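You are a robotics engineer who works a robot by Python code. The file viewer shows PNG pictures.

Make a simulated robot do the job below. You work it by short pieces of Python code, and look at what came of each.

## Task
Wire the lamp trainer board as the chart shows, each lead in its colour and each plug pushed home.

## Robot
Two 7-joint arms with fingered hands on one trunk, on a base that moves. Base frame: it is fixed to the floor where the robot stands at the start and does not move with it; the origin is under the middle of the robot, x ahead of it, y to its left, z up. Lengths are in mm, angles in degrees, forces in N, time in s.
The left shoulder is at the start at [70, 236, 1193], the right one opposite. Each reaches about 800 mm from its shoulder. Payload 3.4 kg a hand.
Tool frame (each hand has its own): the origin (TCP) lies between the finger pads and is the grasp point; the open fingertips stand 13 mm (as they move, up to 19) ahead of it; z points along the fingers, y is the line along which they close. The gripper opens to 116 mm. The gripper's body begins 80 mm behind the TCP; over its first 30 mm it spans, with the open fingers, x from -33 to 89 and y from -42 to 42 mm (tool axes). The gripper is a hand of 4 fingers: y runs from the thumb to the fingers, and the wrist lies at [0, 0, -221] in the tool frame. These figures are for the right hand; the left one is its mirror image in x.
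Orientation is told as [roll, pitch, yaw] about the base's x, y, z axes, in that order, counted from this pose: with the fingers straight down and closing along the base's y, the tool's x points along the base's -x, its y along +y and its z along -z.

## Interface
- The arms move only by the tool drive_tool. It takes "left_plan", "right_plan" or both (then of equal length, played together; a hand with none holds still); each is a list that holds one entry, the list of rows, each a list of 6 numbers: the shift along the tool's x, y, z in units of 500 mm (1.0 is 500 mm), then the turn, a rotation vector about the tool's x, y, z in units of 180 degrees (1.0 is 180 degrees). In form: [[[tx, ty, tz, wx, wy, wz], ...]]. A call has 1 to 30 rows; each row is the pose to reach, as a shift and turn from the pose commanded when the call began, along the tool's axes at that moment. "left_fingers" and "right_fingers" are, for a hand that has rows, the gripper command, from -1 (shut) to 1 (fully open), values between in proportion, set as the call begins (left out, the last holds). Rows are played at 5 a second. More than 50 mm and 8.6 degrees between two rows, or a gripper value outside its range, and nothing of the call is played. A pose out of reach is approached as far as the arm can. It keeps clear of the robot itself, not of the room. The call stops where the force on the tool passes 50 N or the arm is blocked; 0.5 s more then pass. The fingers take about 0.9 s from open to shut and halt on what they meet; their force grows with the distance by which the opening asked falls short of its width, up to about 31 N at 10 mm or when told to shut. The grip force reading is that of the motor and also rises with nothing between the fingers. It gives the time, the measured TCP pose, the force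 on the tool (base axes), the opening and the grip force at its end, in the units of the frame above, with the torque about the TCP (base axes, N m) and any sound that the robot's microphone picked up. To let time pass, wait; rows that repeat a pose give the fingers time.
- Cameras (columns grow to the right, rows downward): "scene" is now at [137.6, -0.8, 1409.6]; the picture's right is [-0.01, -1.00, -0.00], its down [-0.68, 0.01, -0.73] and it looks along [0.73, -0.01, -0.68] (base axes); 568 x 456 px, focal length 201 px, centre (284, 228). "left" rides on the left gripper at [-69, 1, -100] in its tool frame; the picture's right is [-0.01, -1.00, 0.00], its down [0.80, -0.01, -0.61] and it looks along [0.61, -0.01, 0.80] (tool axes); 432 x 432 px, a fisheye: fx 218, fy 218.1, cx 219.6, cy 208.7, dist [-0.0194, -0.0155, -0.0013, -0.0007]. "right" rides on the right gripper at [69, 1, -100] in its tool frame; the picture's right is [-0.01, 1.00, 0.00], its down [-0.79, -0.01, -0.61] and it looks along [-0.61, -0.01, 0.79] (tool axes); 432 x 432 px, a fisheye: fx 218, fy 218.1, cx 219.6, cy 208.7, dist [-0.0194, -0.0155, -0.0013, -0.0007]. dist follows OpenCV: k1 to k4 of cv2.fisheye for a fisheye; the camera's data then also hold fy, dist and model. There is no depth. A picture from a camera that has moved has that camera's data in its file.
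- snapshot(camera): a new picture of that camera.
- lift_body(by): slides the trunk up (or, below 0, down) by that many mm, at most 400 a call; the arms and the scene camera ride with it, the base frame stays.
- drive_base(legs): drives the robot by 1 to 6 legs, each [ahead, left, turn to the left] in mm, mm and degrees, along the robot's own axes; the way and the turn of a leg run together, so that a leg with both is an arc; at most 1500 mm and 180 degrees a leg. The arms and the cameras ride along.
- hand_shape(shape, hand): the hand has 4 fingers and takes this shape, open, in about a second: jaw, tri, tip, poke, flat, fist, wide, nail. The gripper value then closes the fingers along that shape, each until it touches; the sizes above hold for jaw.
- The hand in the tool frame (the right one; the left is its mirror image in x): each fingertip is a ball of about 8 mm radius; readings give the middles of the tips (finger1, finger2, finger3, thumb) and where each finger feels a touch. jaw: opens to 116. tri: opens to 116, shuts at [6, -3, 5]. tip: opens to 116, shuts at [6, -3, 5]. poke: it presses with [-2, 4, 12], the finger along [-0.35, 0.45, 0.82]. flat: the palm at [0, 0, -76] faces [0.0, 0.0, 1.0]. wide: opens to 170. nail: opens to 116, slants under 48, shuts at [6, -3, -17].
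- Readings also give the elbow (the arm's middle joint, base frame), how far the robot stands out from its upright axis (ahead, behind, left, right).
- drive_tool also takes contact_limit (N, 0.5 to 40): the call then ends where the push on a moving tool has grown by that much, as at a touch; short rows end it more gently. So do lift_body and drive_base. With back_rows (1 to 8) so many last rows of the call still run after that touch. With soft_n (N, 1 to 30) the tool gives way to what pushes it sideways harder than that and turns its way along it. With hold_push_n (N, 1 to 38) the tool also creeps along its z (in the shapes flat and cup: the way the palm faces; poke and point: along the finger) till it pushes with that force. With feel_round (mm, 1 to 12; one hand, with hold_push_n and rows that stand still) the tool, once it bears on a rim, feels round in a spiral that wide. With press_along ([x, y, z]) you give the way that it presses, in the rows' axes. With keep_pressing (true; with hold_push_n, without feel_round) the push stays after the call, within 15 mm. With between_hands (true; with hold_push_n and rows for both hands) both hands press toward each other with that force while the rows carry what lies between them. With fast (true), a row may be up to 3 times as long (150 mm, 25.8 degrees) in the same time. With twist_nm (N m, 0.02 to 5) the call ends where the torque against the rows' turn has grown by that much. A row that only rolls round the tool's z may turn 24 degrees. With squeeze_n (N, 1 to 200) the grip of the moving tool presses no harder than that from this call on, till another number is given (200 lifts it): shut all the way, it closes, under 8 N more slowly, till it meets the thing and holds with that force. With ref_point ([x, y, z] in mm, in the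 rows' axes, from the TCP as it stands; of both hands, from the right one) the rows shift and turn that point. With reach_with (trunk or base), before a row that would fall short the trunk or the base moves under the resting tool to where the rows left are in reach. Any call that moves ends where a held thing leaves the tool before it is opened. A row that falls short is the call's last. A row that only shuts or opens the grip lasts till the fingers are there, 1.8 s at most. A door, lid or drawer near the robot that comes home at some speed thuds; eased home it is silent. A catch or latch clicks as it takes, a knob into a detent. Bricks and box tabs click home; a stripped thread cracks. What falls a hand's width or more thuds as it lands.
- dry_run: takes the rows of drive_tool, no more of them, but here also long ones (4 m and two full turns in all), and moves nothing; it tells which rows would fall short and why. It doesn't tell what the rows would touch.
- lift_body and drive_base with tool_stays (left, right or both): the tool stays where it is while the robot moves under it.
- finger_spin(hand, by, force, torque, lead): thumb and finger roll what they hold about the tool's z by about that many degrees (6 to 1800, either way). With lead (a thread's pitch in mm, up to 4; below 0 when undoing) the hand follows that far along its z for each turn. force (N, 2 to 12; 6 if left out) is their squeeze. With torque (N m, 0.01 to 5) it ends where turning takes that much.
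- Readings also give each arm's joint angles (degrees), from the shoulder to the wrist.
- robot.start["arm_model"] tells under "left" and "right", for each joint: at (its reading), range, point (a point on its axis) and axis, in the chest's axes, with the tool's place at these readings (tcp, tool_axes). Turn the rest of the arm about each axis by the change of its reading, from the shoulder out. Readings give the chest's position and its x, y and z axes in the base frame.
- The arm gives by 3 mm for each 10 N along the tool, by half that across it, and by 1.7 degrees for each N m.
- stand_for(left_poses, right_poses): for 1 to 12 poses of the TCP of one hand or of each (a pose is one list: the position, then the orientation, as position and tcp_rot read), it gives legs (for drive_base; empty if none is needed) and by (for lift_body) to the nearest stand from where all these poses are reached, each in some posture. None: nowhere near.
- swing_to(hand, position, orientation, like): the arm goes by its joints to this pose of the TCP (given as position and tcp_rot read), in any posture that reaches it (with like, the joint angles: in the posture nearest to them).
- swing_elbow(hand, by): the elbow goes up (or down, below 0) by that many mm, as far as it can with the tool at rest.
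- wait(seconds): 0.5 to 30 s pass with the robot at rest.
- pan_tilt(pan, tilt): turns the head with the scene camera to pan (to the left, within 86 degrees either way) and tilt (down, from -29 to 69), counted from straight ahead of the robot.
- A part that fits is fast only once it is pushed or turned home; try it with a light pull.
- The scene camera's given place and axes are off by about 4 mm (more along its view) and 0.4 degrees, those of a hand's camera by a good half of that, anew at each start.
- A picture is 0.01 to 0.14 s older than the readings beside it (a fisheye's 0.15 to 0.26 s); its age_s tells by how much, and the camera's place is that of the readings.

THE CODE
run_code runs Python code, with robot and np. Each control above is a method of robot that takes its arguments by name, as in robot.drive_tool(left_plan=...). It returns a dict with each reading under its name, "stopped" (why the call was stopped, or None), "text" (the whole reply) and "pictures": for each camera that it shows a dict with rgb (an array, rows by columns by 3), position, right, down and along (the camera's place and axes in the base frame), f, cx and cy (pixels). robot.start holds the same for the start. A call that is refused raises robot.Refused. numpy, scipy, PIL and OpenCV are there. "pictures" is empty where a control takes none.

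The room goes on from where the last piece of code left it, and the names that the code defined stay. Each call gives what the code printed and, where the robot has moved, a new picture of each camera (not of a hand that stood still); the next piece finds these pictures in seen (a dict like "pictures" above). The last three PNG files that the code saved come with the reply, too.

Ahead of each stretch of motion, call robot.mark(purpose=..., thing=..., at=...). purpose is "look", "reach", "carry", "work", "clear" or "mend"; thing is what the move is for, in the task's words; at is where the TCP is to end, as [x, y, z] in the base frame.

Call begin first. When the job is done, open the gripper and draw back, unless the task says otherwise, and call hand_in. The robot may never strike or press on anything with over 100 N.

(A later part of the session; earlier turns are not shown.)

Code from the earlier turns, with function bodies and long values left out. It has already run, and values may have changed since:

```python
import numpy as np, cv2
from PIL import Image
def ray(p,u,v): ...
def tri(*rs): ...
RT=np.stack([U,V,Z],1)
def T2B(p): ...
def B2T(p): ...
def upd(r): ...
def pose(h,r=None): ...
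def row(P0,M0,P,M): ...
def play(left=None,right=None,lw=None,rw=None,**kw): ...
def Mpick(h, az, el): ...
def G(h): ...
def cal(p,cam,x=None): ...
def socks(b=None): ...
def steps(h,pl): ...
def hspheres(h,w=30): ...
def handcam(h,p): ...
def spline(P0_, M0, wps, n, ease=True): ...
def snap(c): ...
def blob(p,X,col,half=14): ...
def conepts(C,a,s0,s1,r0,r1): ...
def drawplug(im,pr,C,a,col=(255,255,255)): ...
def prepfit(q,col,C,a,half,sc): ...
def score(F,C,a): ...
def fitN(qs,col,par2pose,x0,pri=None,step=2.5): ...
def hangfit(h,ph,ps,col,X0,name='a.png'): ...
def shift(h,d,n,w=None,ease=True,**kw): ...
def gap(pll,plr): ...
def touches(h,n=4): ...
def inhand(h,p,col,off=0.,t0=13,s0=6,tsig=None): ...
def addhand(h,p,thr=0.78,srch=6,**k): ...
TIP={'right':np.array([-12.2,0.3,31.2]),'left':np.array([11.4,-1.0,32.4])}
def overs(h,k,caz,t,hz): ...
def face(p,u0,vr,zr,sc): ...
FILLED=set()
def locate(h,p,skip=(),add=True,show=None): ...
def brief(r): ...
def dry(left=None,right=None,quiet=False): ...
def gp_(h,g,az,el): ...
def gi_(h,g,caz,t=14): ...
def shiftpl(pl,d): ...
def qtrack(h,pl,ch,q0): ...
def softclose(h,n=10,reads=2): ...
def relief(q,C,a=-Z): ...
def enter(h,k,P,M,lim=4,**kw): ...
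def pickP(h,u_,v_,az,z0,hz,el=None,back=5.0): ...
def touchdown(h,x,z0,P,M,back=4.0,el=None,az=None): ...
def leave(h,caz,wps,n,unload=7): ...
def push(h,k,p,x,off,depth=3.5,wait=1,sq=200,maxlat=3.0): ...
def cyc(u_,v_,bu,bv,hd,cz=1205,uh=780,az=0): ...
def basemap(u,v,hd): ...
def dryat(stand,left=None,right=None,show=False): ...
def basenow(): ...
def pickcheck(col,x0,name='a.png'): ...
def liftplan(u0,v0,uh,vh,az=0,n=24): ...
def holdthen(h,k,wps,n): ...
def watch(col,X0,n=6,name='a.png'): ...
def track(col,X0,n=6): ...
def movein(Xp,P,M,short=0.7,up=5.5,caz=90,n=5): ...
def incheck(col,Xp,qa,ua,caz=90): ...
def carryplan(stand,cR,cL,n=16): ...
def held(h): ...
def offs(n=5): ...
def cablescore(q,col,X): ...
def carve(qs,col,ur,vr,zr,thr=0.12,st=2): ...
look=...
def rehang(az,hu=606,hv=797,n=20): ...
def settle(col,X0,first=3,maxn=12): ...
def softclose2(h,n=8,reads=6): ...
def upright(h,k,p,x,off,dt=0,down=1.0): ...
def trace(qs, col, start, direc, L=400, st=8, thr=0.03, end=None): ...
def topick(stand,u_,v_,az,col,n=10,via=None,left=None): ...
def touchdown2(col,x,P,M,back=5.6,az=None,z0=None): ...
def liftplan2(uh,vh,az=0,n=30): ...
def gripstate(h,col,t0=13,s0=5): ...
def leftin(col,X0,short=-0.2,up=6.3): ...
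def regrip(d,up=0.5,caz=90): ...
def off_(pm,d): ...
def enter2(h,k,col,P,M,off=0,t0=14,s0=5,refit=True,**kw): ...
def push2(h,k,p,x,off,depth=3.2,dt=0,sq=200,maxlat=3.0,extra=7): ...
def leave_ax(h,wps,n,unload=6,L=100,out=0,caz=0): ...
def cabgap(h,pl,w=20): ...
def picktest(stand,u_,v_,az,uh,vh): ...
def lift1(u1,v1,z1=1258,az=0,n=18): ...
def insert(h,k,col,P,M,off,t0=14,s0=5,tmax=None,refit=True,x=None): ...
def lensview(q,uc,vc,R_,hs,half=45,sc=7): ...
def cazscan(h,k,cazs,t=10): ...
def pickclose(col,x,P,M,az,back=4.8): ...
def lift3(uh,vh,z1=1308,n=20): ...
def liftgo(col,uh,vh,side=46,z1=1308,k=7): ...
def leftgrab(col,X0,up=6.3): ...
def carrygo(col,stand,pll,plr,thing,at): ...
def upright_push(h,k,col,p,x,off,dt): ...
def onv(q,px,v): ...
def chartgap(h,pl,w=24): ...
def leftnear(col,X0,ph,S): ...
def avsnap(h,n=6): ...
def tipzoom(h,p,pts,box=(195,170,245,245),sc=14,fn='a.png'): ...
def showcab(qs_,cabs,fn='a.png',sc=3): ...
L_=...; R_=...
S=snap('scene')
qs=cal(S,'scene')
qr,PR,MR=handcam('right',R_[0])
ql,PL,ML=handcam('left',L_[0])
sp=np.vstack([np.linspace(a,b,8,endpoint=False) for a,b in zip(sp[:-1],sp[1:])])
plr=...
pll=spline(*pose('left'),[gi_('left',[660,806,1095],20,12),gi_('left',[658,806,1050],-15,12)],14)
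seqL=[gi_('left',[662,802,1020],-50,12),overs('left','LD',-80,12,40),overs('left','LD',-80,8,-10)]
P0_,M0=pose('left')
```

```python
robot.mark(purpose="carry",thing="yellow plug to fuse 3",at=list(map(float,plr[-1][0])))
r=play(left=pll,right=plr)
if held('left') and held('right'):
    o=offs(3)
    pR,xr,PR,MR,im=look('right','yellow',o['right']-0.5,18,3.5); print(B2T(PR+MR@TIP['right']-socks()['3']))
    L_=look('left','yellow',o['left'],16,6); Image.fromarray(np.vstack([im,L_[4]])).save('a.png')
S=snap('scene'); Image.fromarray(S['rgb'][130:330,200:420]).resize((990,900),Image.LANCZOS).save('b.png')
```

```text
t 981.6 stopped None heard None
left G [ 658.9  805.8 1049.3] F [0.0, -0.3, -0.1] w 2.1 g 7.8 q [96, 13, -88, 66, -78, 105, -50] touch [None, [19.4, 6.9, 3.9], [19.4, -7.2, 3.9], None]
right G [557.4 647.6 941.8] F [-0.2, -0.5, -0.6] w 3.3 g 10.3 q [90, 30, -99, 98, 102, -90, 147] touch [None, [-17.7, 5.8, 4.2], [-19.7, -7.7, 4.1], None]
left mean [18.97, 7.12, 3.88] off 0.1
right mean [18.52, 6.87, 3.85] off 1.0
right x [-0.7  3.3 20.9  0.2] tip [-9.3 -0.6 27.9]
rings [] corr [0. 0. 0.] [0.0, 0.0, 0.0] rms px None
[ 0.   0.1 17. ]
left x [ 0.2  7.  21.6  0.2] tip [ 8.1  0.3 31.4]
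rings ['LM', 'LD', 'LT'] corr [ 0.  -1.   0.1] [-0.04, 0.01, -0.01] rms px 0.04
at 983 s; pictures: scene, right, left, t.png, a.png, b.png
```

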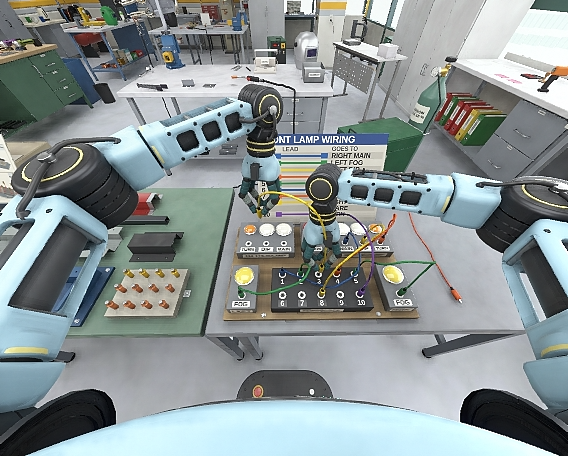

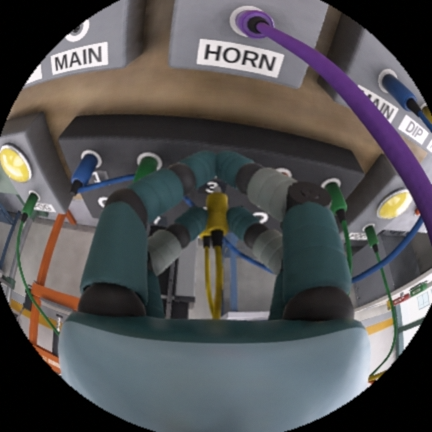

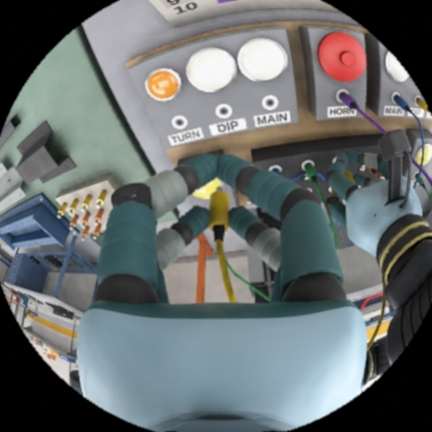

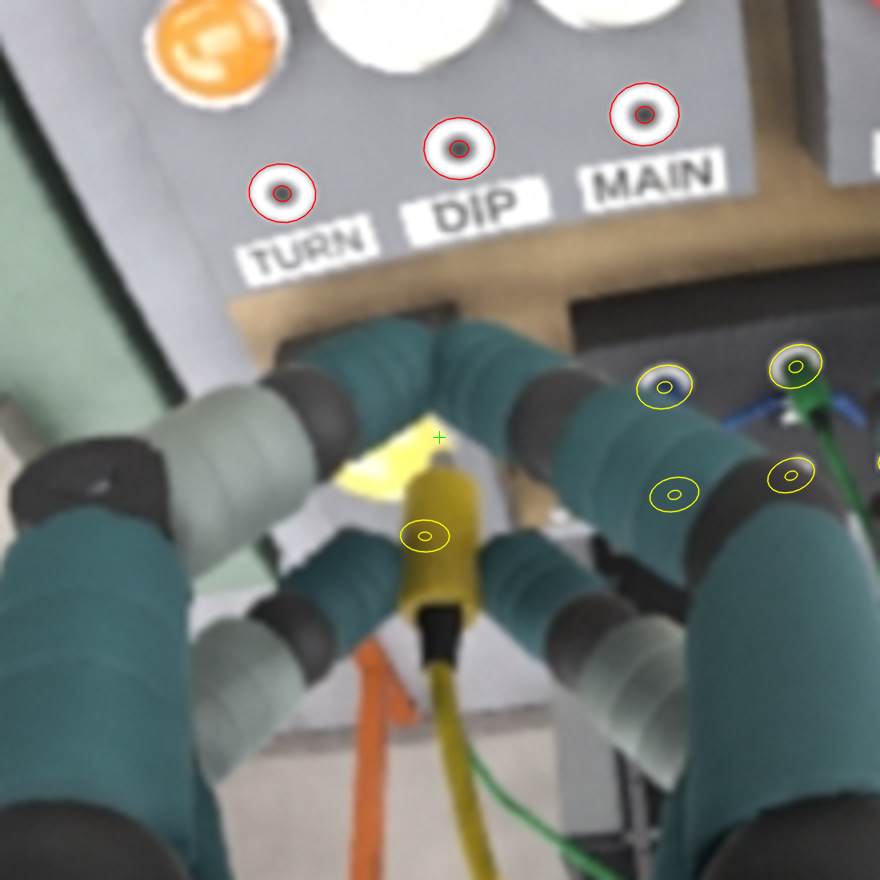

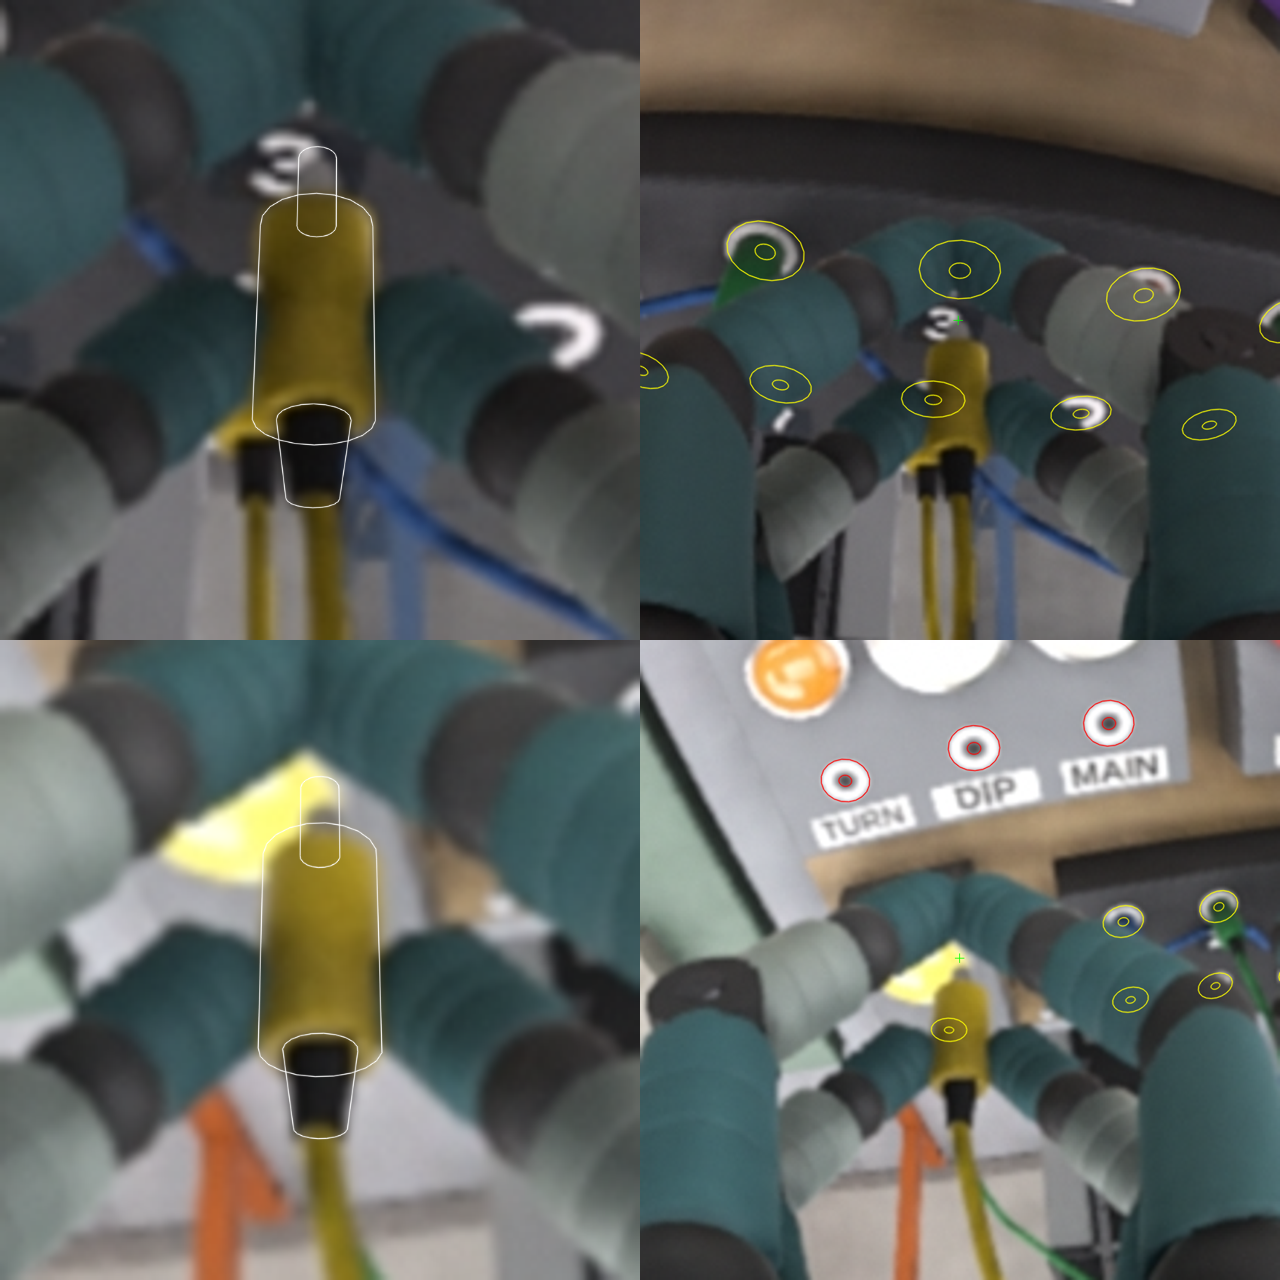

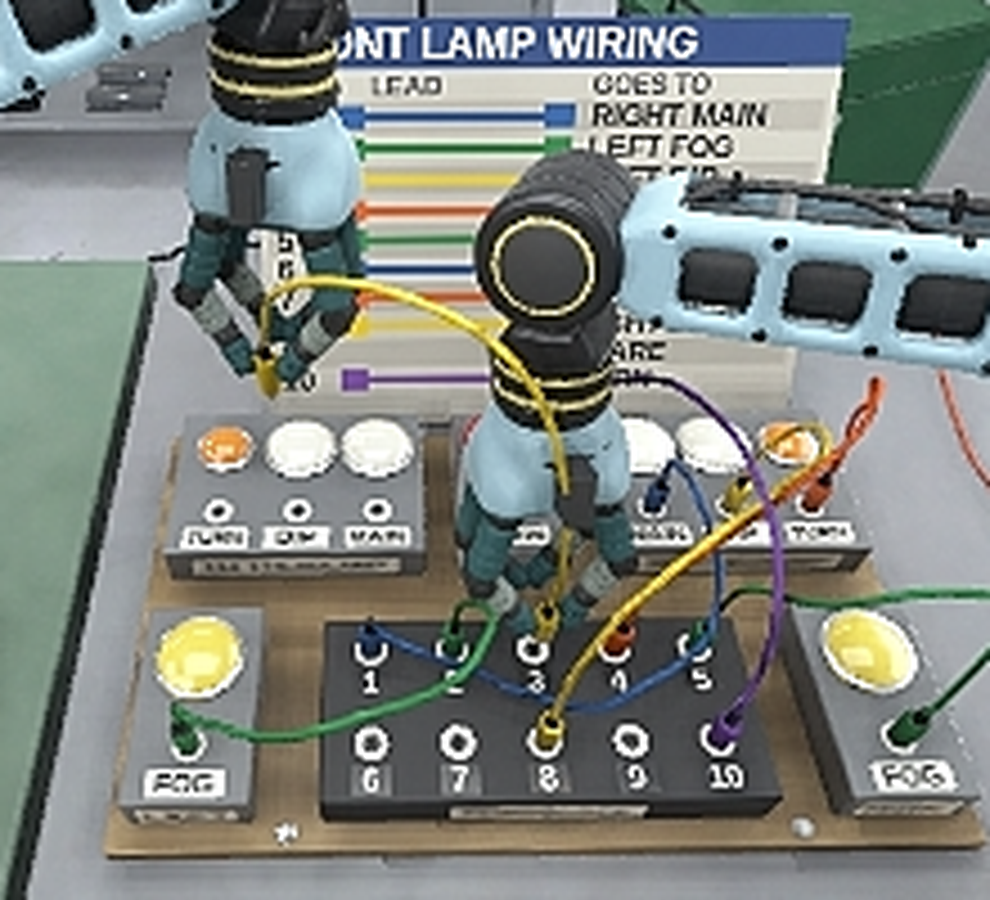

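```python
TIP['right']=np.array([-9.8,-0.6,28.0])
pR,xr,ok=insert('right','3','yellow',PR,MR,0.5,19,3.3,tmax=15,refit=False,x=xr); print(ok)
```

```text
t 985.4 stopped stopped in row 8 (right hand): the force on the tool changed by as much as was asked; the commanded pose now lies on the row's line, as far along as the tool got heard None
left G [ 659.7  806.5 1049.3] F [-0.4, 0.8, -0.6] w 2.1 g 7.5 q [96, 13, -88, 66, -78, 105, -50] touch [None, [19.6, 7.0, 4.0], [18.8, -6.6, 3.3], None]
right G [558.1 647.8 921.7] F [1.6, 0.5, -2.2] w 3.1 g 9.8 q [89, 29, -101, 96, 101, -87, 146] touch [None, [-17.6, 7.0, 3.8], [-19.8, -7.4, 4.0], None]
rings [] corr [0. 0. 0.] [0.0, 0.0, 0.0] rms px None
tip - socket [ 0.1  0.9 -3.2]
rings [] corr [0. 0. 0.] [0.0, 0.0, 0.0] rms px None
x None tip-socket [ 0.1  0.9 -3.2] t 16.1 G [558.2 647.8 921.4]
rings [] corr [0. 0. 0.] [0.0, 0.0, 0.0] rms px None
depth 3.2 seat 13.6 dt 1.1
rings [] corr [0. 0. 0.] [0.0, 0.0, 0.0] rms px None
grip off axis [-1.7  0.6  0. ]
t 987.3 stopped None heard snap
left G [ 657.8  806.3 1049.8] F [-1.2, 0.7, -0.3] w 2.1 g 7.7 q [96, 13, -88, 66, -78, 105, -50] touch [None, [18.9, 7.3, 4.3], [19.2, -7.0, 4.3], None]
right G [560.4 647.5 915.5] F [-0.4, 2.1, 12.3] w 3.3 g 31.4 q [88, 29, -101, 96, 100, -86, 146] touch [None, [-19.8, 6.3, 4.3], [-20.2, -8.3, 4.3], None]
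down 6.2
rings [] corr [0. 0. 0.] [0.0, 0.0, 0.0] rms px None
tip - socket [ 2.5  0.5 -9. ]
SNAP 3
True
at 987 s; pictures: scene, right, a.png
```

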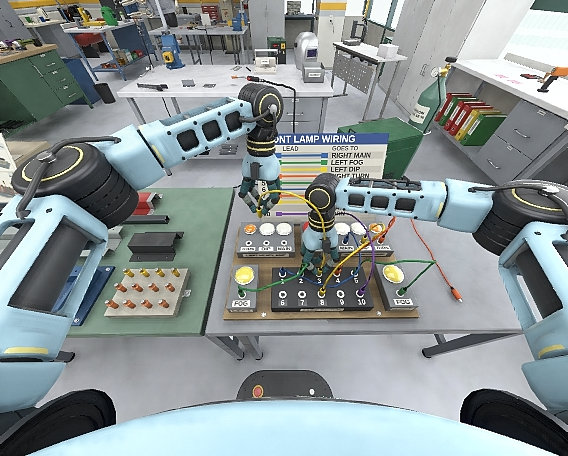

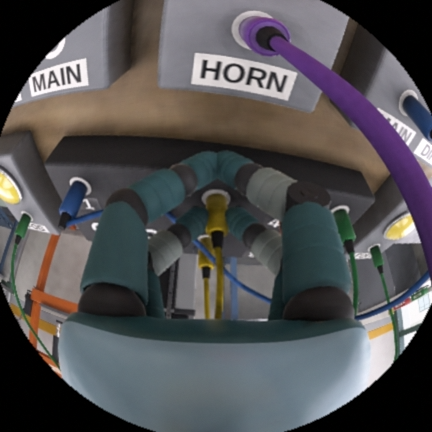

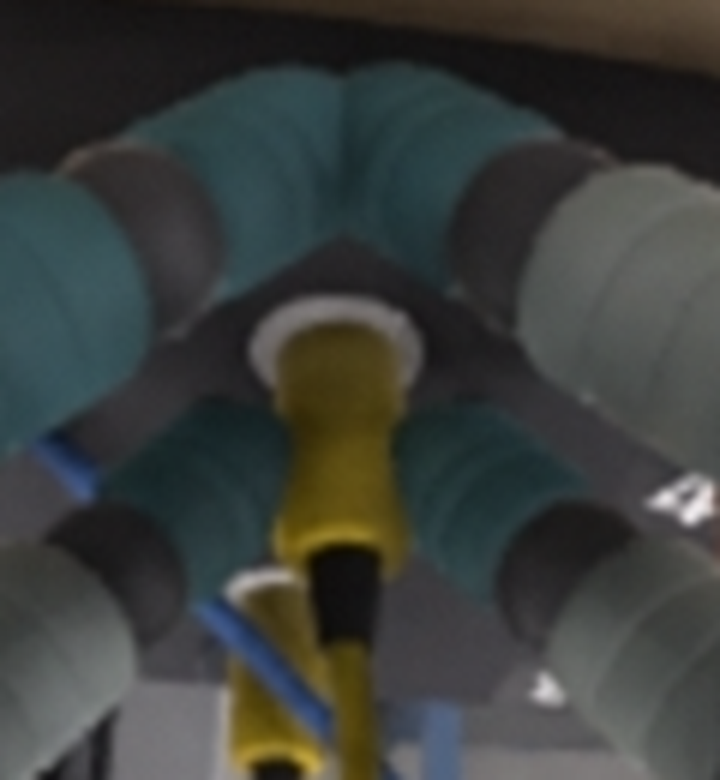

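```python
TIP['left']=np.array([10.0,0.2,31.0])
plr=leave_ax('right',[gi_('right',[606,655,1085],10,12),gp_('right',[660,630,1128],6,68),gp_('right',[770,570,1122],5,32)],19,unload=5,L=100,out=2,caz=20)
pll=holdthen('left',9,[gi_('left',[661,804,1022],-45,12),overs('left','LD',-74,12,48),overs('left','LD',-80,12,18)],22)
print(steps('left',pll),steps('right',plr)); print(gap(pll,plr)[0])
print({k:v for k,v in cabgap('right',plr,18).items() if min(v)<20}); print({k:v for k,v in cabgap('left',pll,14).items() if min(v)<25})
print(min(chartgap('right',plr)),min(chartgap('left',pll)))
print(dry(pll,plr))
for a,b in list(zip(pll,plr))[::2]: print(B2T(a[0]+a[1]@G('left')),B2T(b[0]+b[1]@G('right')))
```

```text
(np.float64(20.028455239600422), np.float64(5.727424639546683)) (np.float64(30.085329925802668), np.float64(6.535734625012063))
[55, 55, 55, 55, 55, 49, 45, 37, 35, 34, 45, 43, 39, 43, 44, 41, 40, 43, 50, 61, 72, 83]
{'green2': [1, 1, 1, 13, 19, 28, 40, 57, 79, 99, 113, 128, 143, 157, 170, 181, 192, 201, 211, 221, 229, 227], 'blue1': [12, 13, 13, 30, 48, 58, 70, 81, 98, 115, 127, 136, 144, 151, 155, 156, 156, 158, 162, 169, 177, 185], 'orange4': [13, 14, 14, 22, 30, 39, 52, 64, 78, 88, 95, 101, 106, 111, 115, 116, 115, 113, 112, 114, 115, 116], 'purple10': [7, 8, 8, 16, 6, 2, -5, 7, 19, 31, 43, 49, 53, 58, 61, 65, 72, 83, 93, 102, 106, 108]}
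{}
(146, 286) (244, 301)
True
[ 657.8  806.3 1049.8] [560.4 647.5 918.5]
[ 657.8  806.3 1049.8] [560.4 647.5 921.5]
[ 657.8  806.3 1049.8] [572.4 649.7 961.6]
[ 657.8  806.3 1049.8] [ 585.6  652.  1007.9]
[ 657.8  806.3 1049.8] [ 598.2  654.2 1063. ]
[ 658.6  805.5 1043.9] [ 612.2  654.5 1100.7]
[ 659.7  804.7 1034.5] [ 630.6  646.2 1122.9]
[ 661.   804.  1022.1] [ 653.9  633.1 1133.1]
[ 662.4  803.  1008.3] [ 682.9  618.3 1131. ]
[663.7 801.9 990.8] [ 717.3  599.5 1129. ]
[664.5 801.7 965.3] [ 753.   579.6 1127.5]
at 987 s; pictures: scene
```

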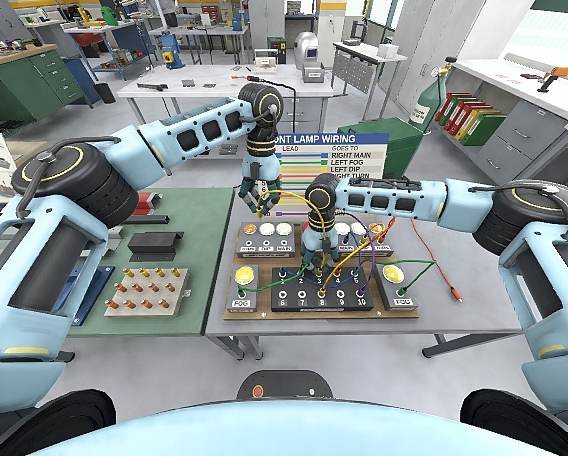

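```python
plr=leave_ax('right',[gi_('right',[592,660,1085],8,12),gp_('right',[650,632,1128],4,68),gp_('right',[770,570,1122],5,32)],19,unload=5,L=100,out=14,caz=140)
g_=gap(pll,plr)[0]; print(g_); cg_=cabgap('right',plr,18); print({k:v for k,v in cg_.items() if min(v)<20})
if min(g_)>25 and min(cg_['purple10'])>1 and dry(pll,plr):
    robot.mark(purpose="carry",thing="yellow plug to LEFT DIP (the right hand lets go at fuse 3)",at=list(map(float,pll[-1][0])))
    r=play(left=pll,right=plr,rw=18)
    if held('left'):
        o=offs(3); pL,xl,PL,ML,im=look('left','yellow',o['left'],14,6); print(B2T(PL+ML@TIP['left']-socks()['LD'])); Image.fromarray(im).save('a.png')
    S=snap('scene'); Image.fromarray(S['rgb'][130:330,200:420]).resize((990,900),Image.LANCZOS).save('b.png')
```

```text
[55, 55, 55, 53, 54, 47, 43, 36, 36, 37, 51, 44, 41, 44, 47, 43, 40, 42, 49, 60, 72, 83]
{'green2': [1, 1, 1, 9, 12, 17, 28, 46, 69, 89, 103, 119, 134, 149, 162, 174, 187, 197, 208, 219, 228, 227], 'blue1': [12, 13, 13, 28, 45, 61, 77, 89, 103, 118, 127, 135, 142, 148, 152, 154, 154, 155, 160, 167, 176, 185], 'orange4': [13, 14, 14, 22, 30, 41, 55, 67, 79, 88, 93, 97, 102, 106, 110, 111, 111, 110, 110, 112, 115, 116], 'purple10': [7, 8, 8, 18, 13, 12, 9, 15, 28, 37, 44, 54, 55, 57, 59, 61, 67, 78, 90, 100, 105, 108]}
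t 992.5 stopped None heard pop
left G [664.9 799.  946.1] F [0.6, 0.0, -0.6] w 2.1 g 7.3 q [89, 10, -96, 74, -93, 95, -105] touch [None, [18.7, 6.1, 3.6], [19.0, -6.5, 3.5], None]
right G [ 769.   568.7 1120.7] F [0.3, 0.4, -0.2] w 18.2 g 0.0 q [104, 55, -97, 118, 46, -63, 160] touch None
left mean [19.0, 6.72, 3.85] off 0.0
left x [-0.7  6.  15.5  3.5] tip [11.4  1.  31.4]
rings ['6', 'LM'] corr [-0.5  0.2 -0.1] [0.0, -0.01, -0.0] rms px 0.02
[ 0.7 -1.2 19.3]
at 994 s; pictures: scene, right, left, t.png, a.png, b.png
```

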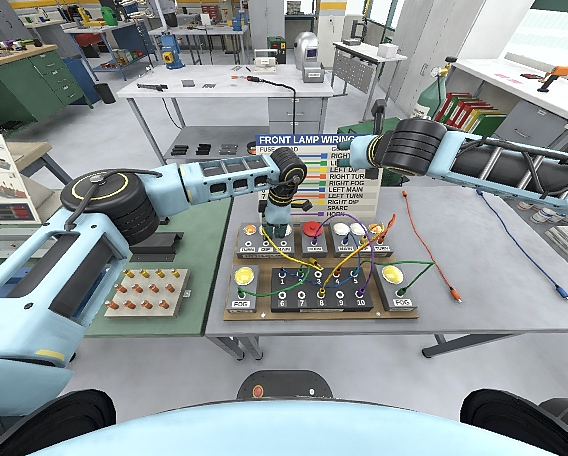

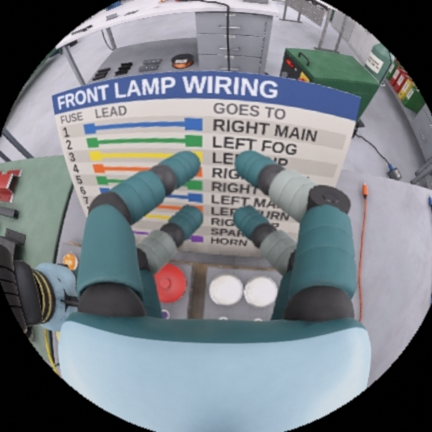

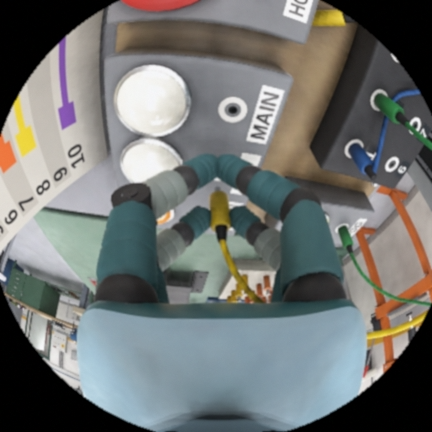

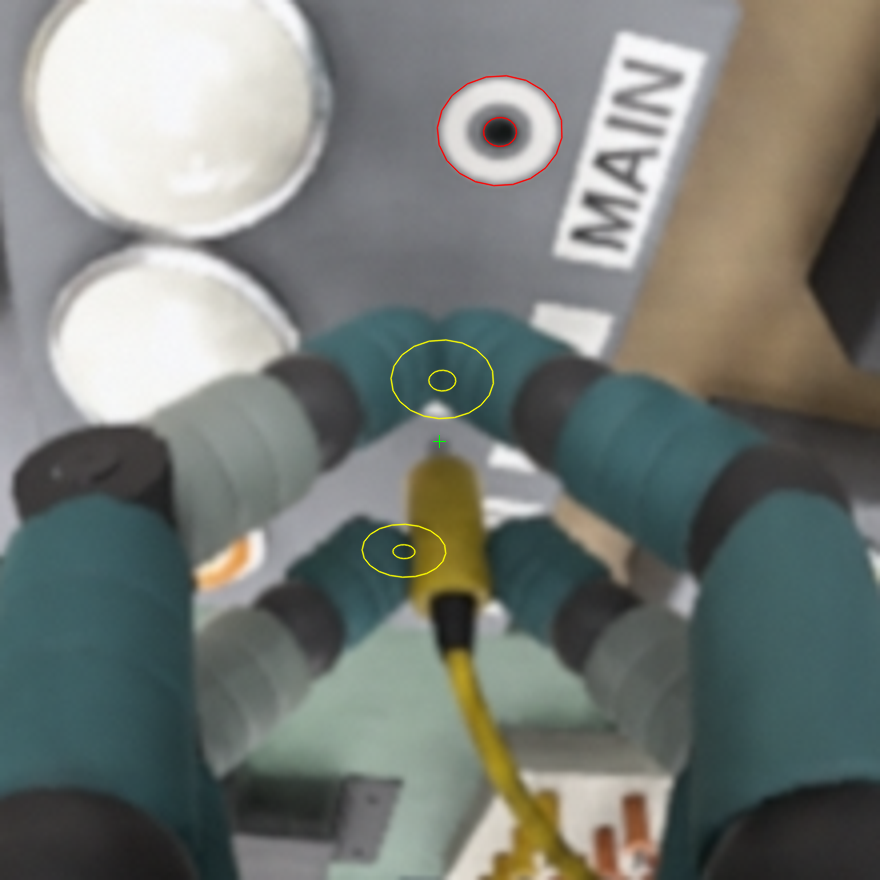

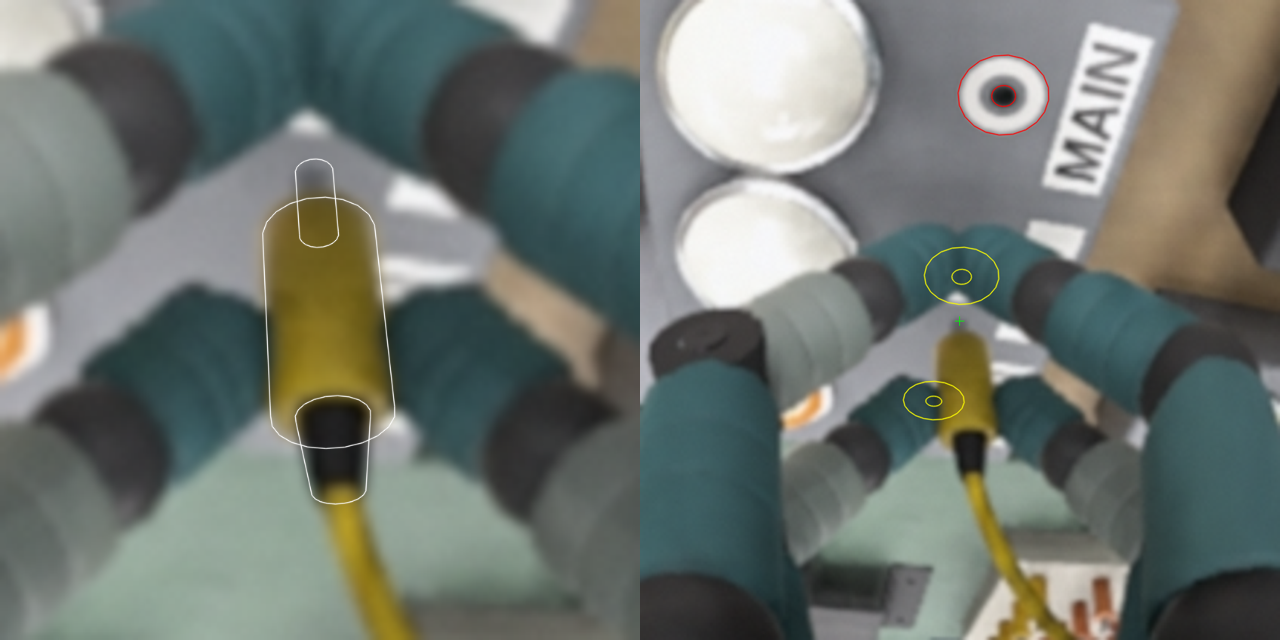

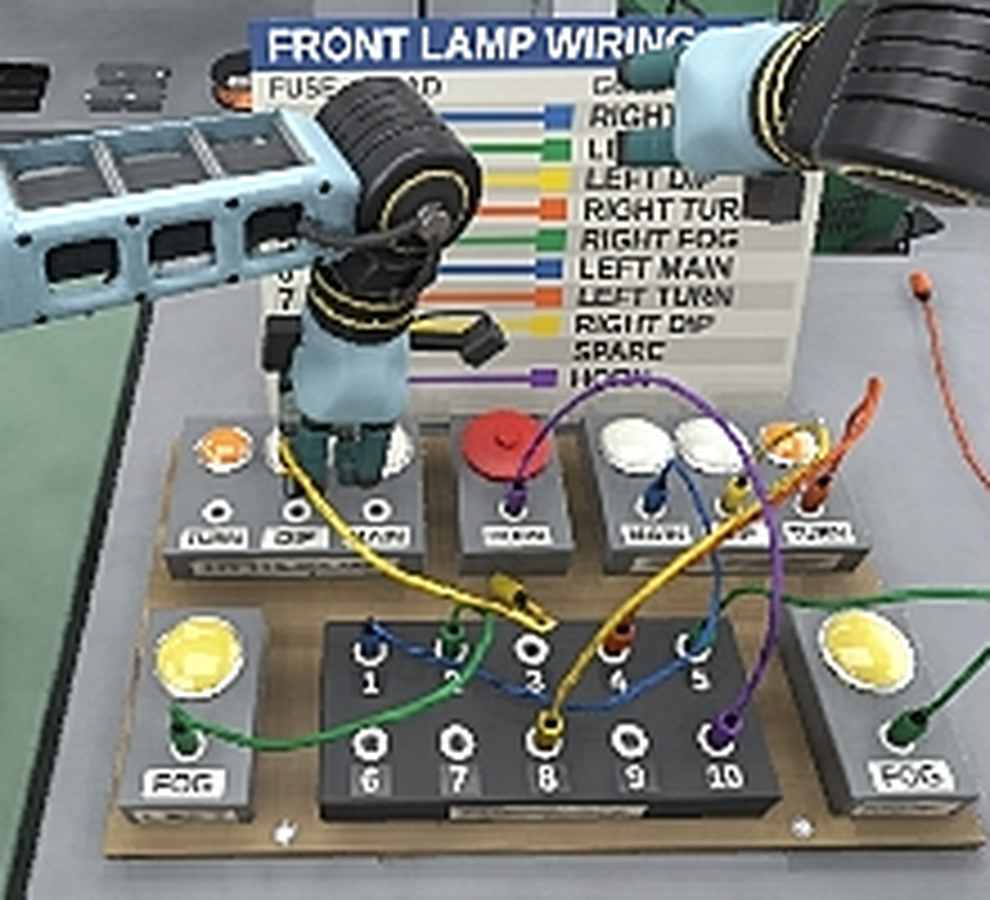

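```python
FILLED.discard('3')
S=avsnap('scene',6); Image.fromarray(S['rgb'][205:315,240:390]).resize((1350,990),Image.LANCZOS).save('b.png')
pL=avsnap('left',4); Image.fromarray(pL['rgb']).resize((1080,1080),Image.LANCZOS).save('a.png')
qs=cal(S,'scene'); ql,PL,ML=handcam('left',pL)
print(tri(ray(ql,330,17),ray(qs,312,261)), B2T(tri(ray(ql,330,17),ray(qs,312,261))[0]))
```

```text
(array([796.7, 415.5, 880.6]), [2.5, 2.5]) [614.6 655.5 880.6]
at 994 s; pictures: b.png, a.png
```

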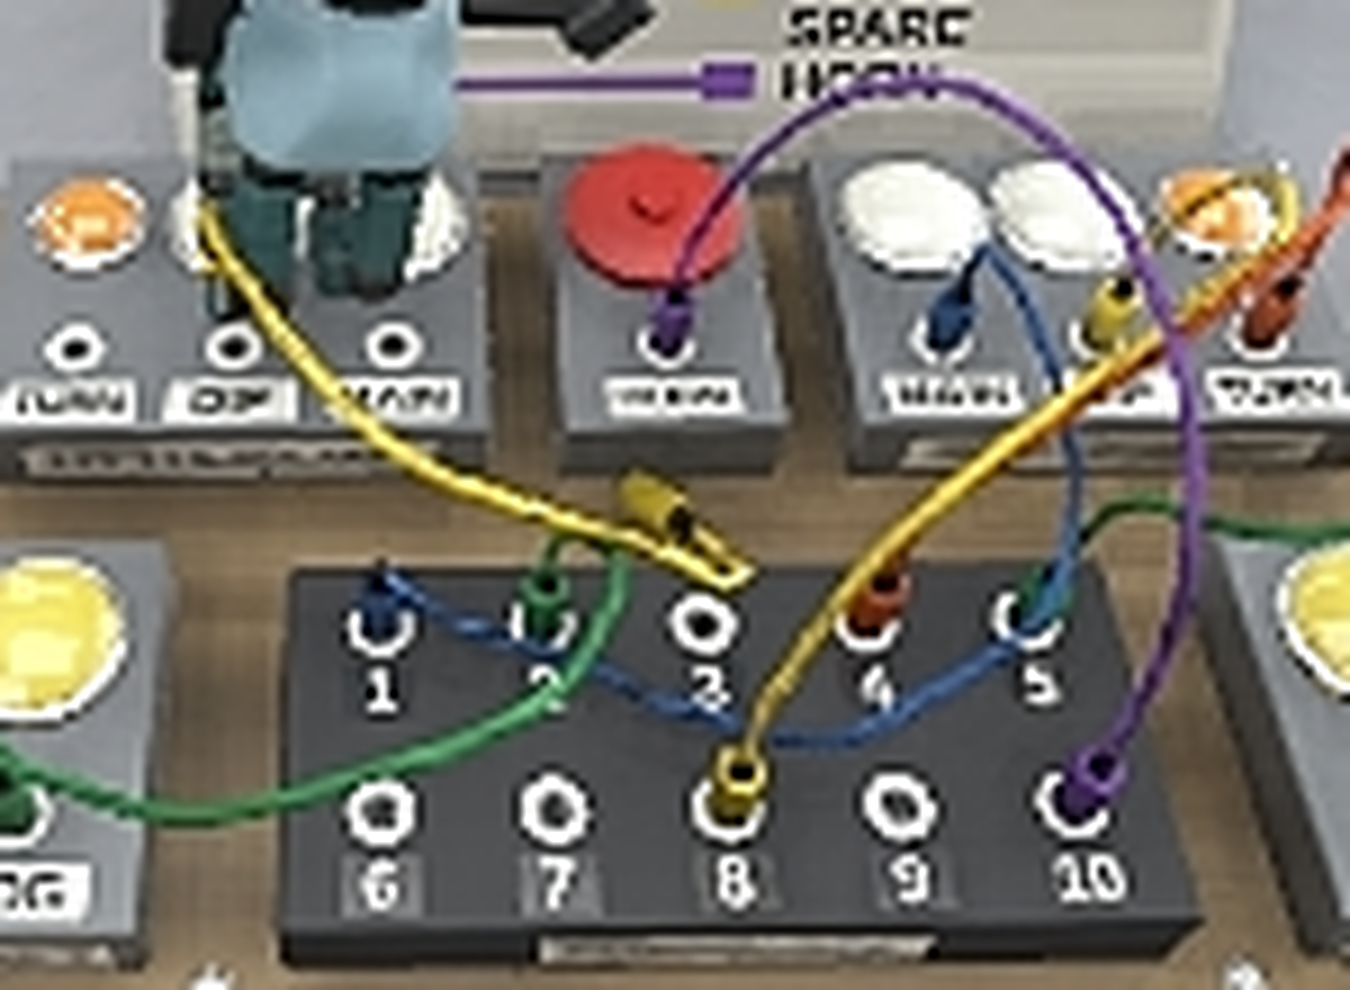

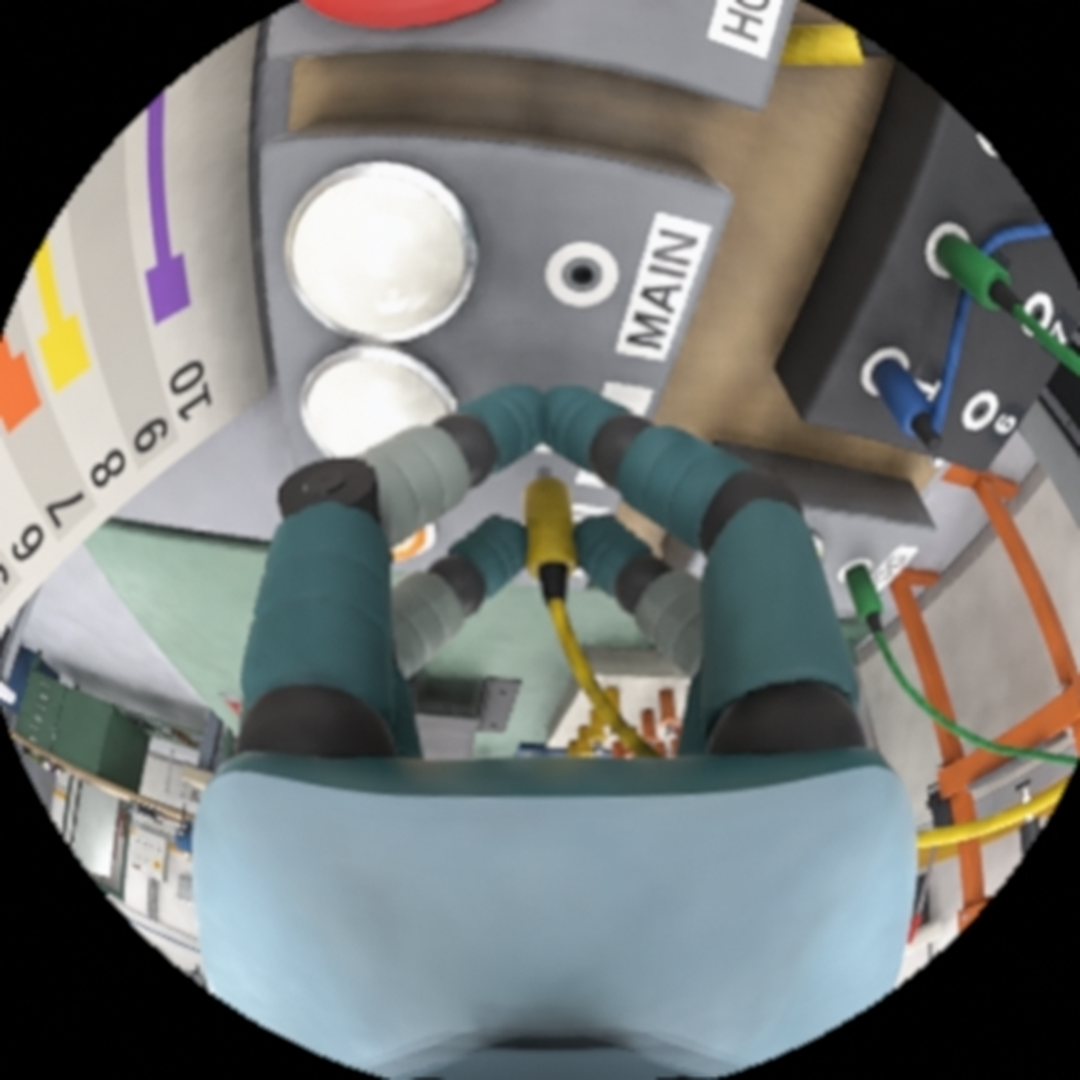

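```python
def Mh(h,az,el): return Mpick(h,az,el)
wl=[gp_('left',[667,785,1010],-68,92),gp_('left',[670,735,1130],-45,60),gp_('left',[672,672,1250],-22,22),gp_('left',[672,660,1300],-14,8),gp_('left',[670,695,1398],-10,0)]
pll=spline(*pose('left'),wl,26)
plr=holdthen('right',16,[gp_('right',[760,640,1108],8,62),gi_('right',[715,700,1060],10,2),gi_('right',[668,714,1000],10,14)],30)
pll=pll+[pll[-1]]*4
print(steps('left',pll),steps('right',plr)); print(gap(pll,plr)[0])
print({k:min(v) for k,v in cabgap('right',plr,30).items() if min(v)<40},{k:min(v) for k,v in cabgap('left',pll,14).items() if min(v)<40})
print(min(chartgap('right',plr)),min(chartgap('left',pll)))
print(dry(pll,plr))
for a,b in list(zip(pll,plr))[::2]: print(B2T(a[0]+a[1]@G('left')),B2T(b[0]+b[1]@G('right')))
```

```text
(np.float64(21.93742979780823), np.float64(6.007362688141903)) (np.float64(23.63044580620765), np.float64(6.2989540211881945))
[91, 88, 77, 71, 71, 77, 80, 85, 93, 96, 89, 82, 77, 72, 67, 62, 40, 18, -2, -15, -28, -41, -25, 2, 32, 67, 84, 102, 120, 138]
{} {}
(144, 280) (247, 312)
left hand would fall short: row 20, 21 (row 20: the arm would meet the other arm; short by 9.0 mm and 3.0 degrees; another posture of the arm reaches the last pose; with reach_with the robot looks for a place from which the rows are in reach)
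right hand would fall short: row 20, 21 (row 20: the arm would meet the other arm; short by 13.0 mm and 5.0 degrees; no clear posture reaches the last pose from here; it does with the base 71.0 mm ahead and 71.0 to the left; it does with the tool turned by [29.0, -5.0, -7.0] degrees about the base axes; with reach_with the robot looks for a place from which the rows are in reach)
False
[665.7 795.6 964.2] [ 769.2  568.5 1120.8]
[ 666.8  787.4 1001.3] [ 769.2  568.5 1120.8]
[ 668.   776.6 1036.3] [ 769.2  568.5 1120.8]
[ 668.9  763.2 1070.2] [ 769.2  568.5 1120.8]
[ 669.4  747.8 1103.6] [ 769.2  568.5 1120.8]
[ 670.4  731.5 1137.3] [ 769.2  568.5 1120.8]
[ 671.6  713.4 1169.7] [ 769.2  568.5 1120.8]
[ 672.   694.7 1201.2] [ 769.2  568.5 1120.8]
[ 672.1  678.4 1233.2] [ 770.2  579.9 1120.8]
[ 671.7  666.6 1266.4] [ 769.6  605.5 1117.4]
[ 672.   660.  1301.2] [ 763.1  632.7 1110.2]
[ 671.6  667.2 1339.5] [ 748.7  660.1 1098.6]
[ 670.3  684.4 1378.7] [ 728.9  686.2 1077.5]
[ 670.  695. 1398.] [ 708.7  704.4 1051.3]
[ 670.  695. 1398.] [ 681.4  712.3 1017. ]
at 994 s; pictures: scene
```

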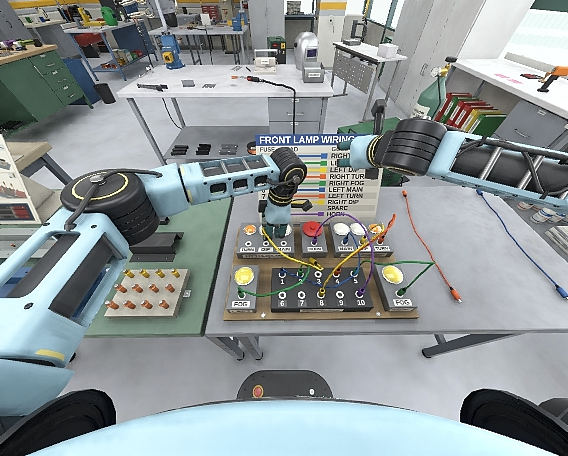

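```python
pll=spline(*pose('left'),wl,28)
g_=gap(pll,[pose('right')]*28)[0]; print(min(g_))
if min(g_)>45 and dry(pll):
    robot.mark(purpose="mend",thing="yellow lead, lifted so that its loose plug hangs free",at=list(map(float,pll[-1][0])))
    r=play(left=pll,contact_limit=None) if False else play(left=pll)
    print(held('left')); gripstate('left','yellow',16,6)
    S=snap('scene'); Image.fromarray(S['rgb'][60:330,200:420]).resize((880,1080),Image.LANCZOS).save('b.png')
```

```text
40
at 994 s; pictures: none, as the robot has not moved
```

```python
print(g_)
if dry(pll):
    robot.mark(purpose="mend",thing="yellow lead, lifted so that its loose plug hangs free",at=list(map(float,pll[-1][0])))
    r=play(left=pll)
    print(held('left')); gripstate('left','yellow',16,6)
    S=snap('scene'); Image.fromarray(S['rgb'][60:330,200:420]).resize((880,1080),Image.LANCZOS).save('b.png')
```

```text
[90, 90, 79, 72, 71, 74, 80, 82, 87, 96, 94, 88, 82, 77, 72, 68, 63, 58, 50, 45, 41, 40, 46, 57, 72, 88, 106, 125]
t 1000.7 stopped None heard None
left G [ 669.6  694.2 1395.3] F [-0.3, 0.6, -0.4] w 2.1 g 7.6 q [121, 17, -76, 110, -144, 90, -10] touch [None, [19.7, 6.7, 4.1], [18.8, -7.1, 3.4], None]
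right G [ 769.1  568.6 1120.8] F [0.2, 0.2, 0.1] w 18.2 g 0.1 q [104, 55, -96, 118, 46, -63, 160] touch None
True
left 1000.7 [-0.6  7.2 20.6  3.6] [None, [19.7, 6.7, 4.1], [18.8, -7.1, 3.4], None]
at 1003 s; pictures: scene, left, b.png
```

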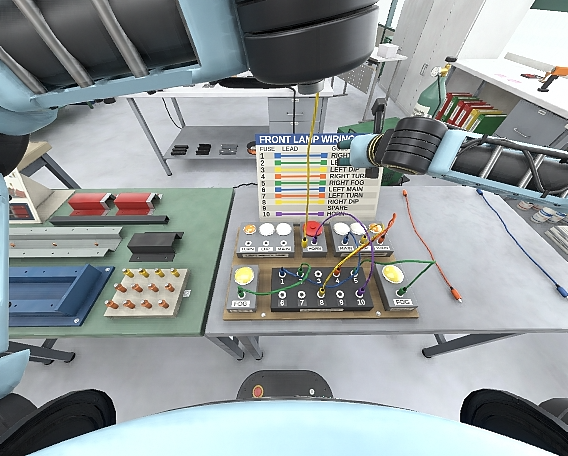

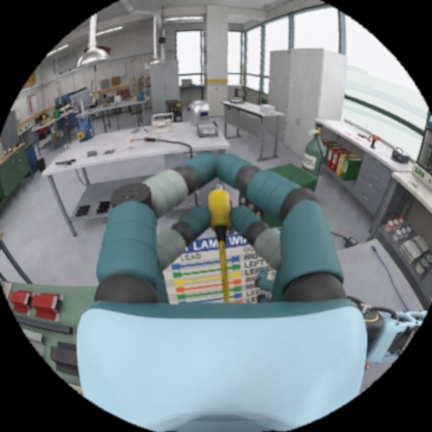

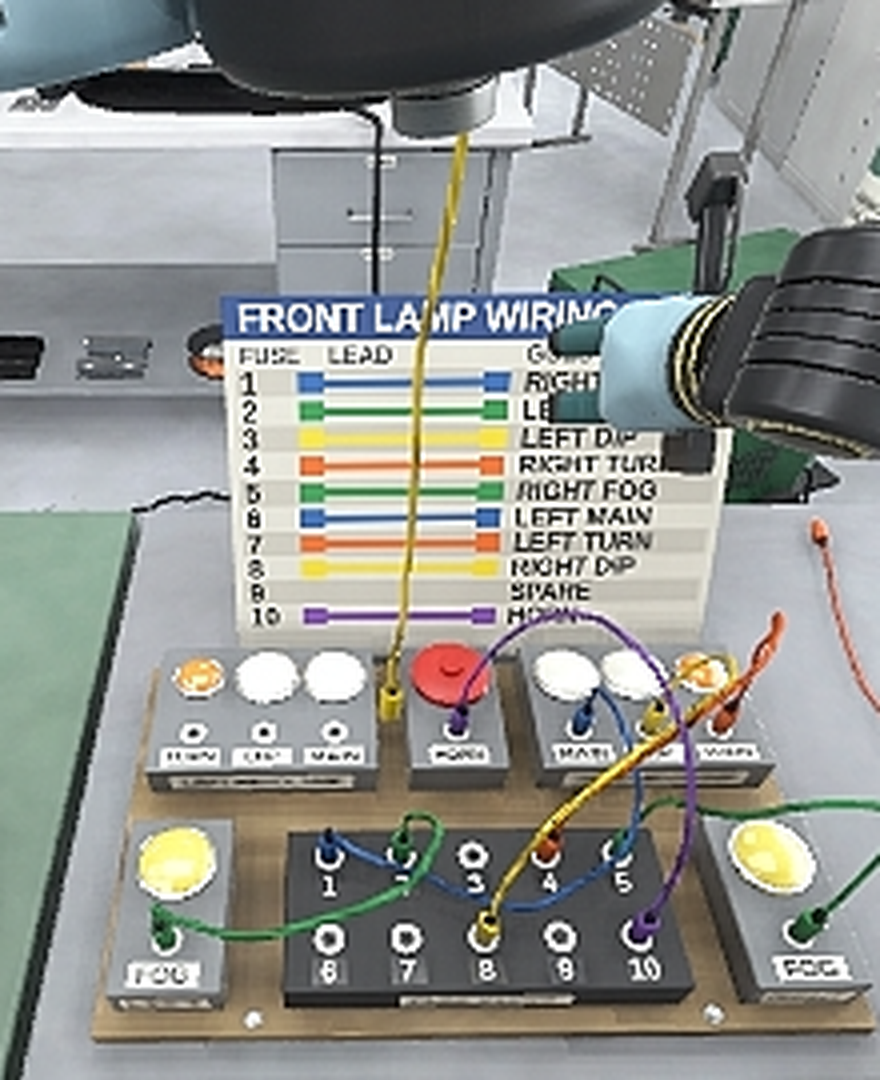

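```python
qs=cal(S,'scene'); o_,d_=ray(qs,200+391/4-0.4,60+700/4-0.4); Xh=o_+d_*(988-o_[2])/d_[2]; print(B2T(Xh))
gh=B2T(Xh); cz=2
def rp(d,dz,t=16): return gi_('right',[gh[0]+d*np.cos(np.radians(cz)),gh[1]+d*np.sin(np.radians(cz)),gh[2]+dz],cz,t)
plr=spline(*pose('right'),[gp_('right',[770,640,1105],4,62),gi_('right',[722,gh[1]-6,1055],cz,4),rp(50,10)],17)
print(steps('right',plr),gap([pose('left')]*17,plr)[0]); print({k:min(v) for k,v in cabgap('right',plr,30).items() if min(v)<40},min(chartgap('right',plr)))
CABh={'h':np.array([[gh[0],gh[1],z] for z in np.linspace(970,1360,30)])}
c_,rad=hspheres('right',30); d=CABh['h']@RT.T
print([round(float((np.linalg.norm((P+c_@M.T)[:,None]-d[None],axis=2)-rad[:,None]).min()-2)) for P,M in plr])
print(dry(None,plr+[rp(0,6)]))
```

```text
[630.9 707.  988. ]
(np.float64(19.443594158996774), np.float64(5.22398488471949)) [105, 89, 74, 62, 52, 44, 35, 33, 36, 44, 57, 70, 87, 101, 116, 132, 148]
{} (143, 283)
[96, 82, 69, 56, 46, 39, 36, 36, 39, 45, 54, 64, 74, 74, 64, 54, 45]
True
at 1005 s; pictures: scene
```

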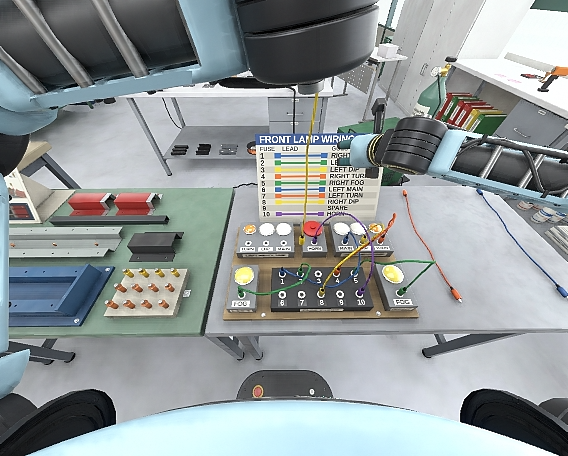

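```python
gh=np.array([614,705,988.])
plr=spline(*pose('right'),[gp_('right',[772,635,1085],4,60),gi_('right',[722,gh[1]-6,1040],cz,4),rp(55,10)],17)
print(steps('right',plr),gap([pose('left')]*17,plr)[0]); print({k:min(v) for k,v in cabgap('right',plr,30).items() if min(v)<40},min(chartgap('right',plr)))
if dry(None,plr):
    robot.mark(purpose="reach",thing="the yellow lead's loose plug",at=list(map(float,rp(0,6)[0])))
    r=play(right=plr,rw=30); print(B2T(r['right_elbow']))
    upd(robot.wait(seconds=15)); gripstate('left','yellow',20,7)
    ims=[]
    for i in range(6):
        ims.append(snap('right')['rgb'][150:330,60:380])
    Image.fromarray(np.vstack([np.hstack(ims[i:i+3]) for i in (0,3)])).resize((1440,540)).save('t.png')
```

```text
(np.float64(19.551379094620213), np.float64(5.172507270471038)) [109, 96, 84, 74, 68, 62, 57, 55, 57, 63, 73, 84, 97, 109, 120, 132, 143]
{'purple10': 35} (140, 279)
t 1009.0 stopped None heard None
left G [ 670.1  696.5 1397.9] F [0.3, 0.5, -0.6] w 2.1 g 8.4 q [121, 17, -76, 111, -144, 90, -9] touch [None, [18.4, 5.9, 3.8], [19.1, -6.5, 4.4], None]
right G [670.8 707.1 999.4] F [0.1, -0.6, 0.5] w 29.7 g 0.1 q [92, 5, -92, 52, 103, -101, 136] touch None
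[ 514.1  508.7 1217.6]
left 1024.0 [-0.6  7.  23.4  3.7] [None, [19.5, 5.9, 3.4], [18.9, -7.3, 3.9], None]
at 1024 s; pictures: scene, right, t.png
```

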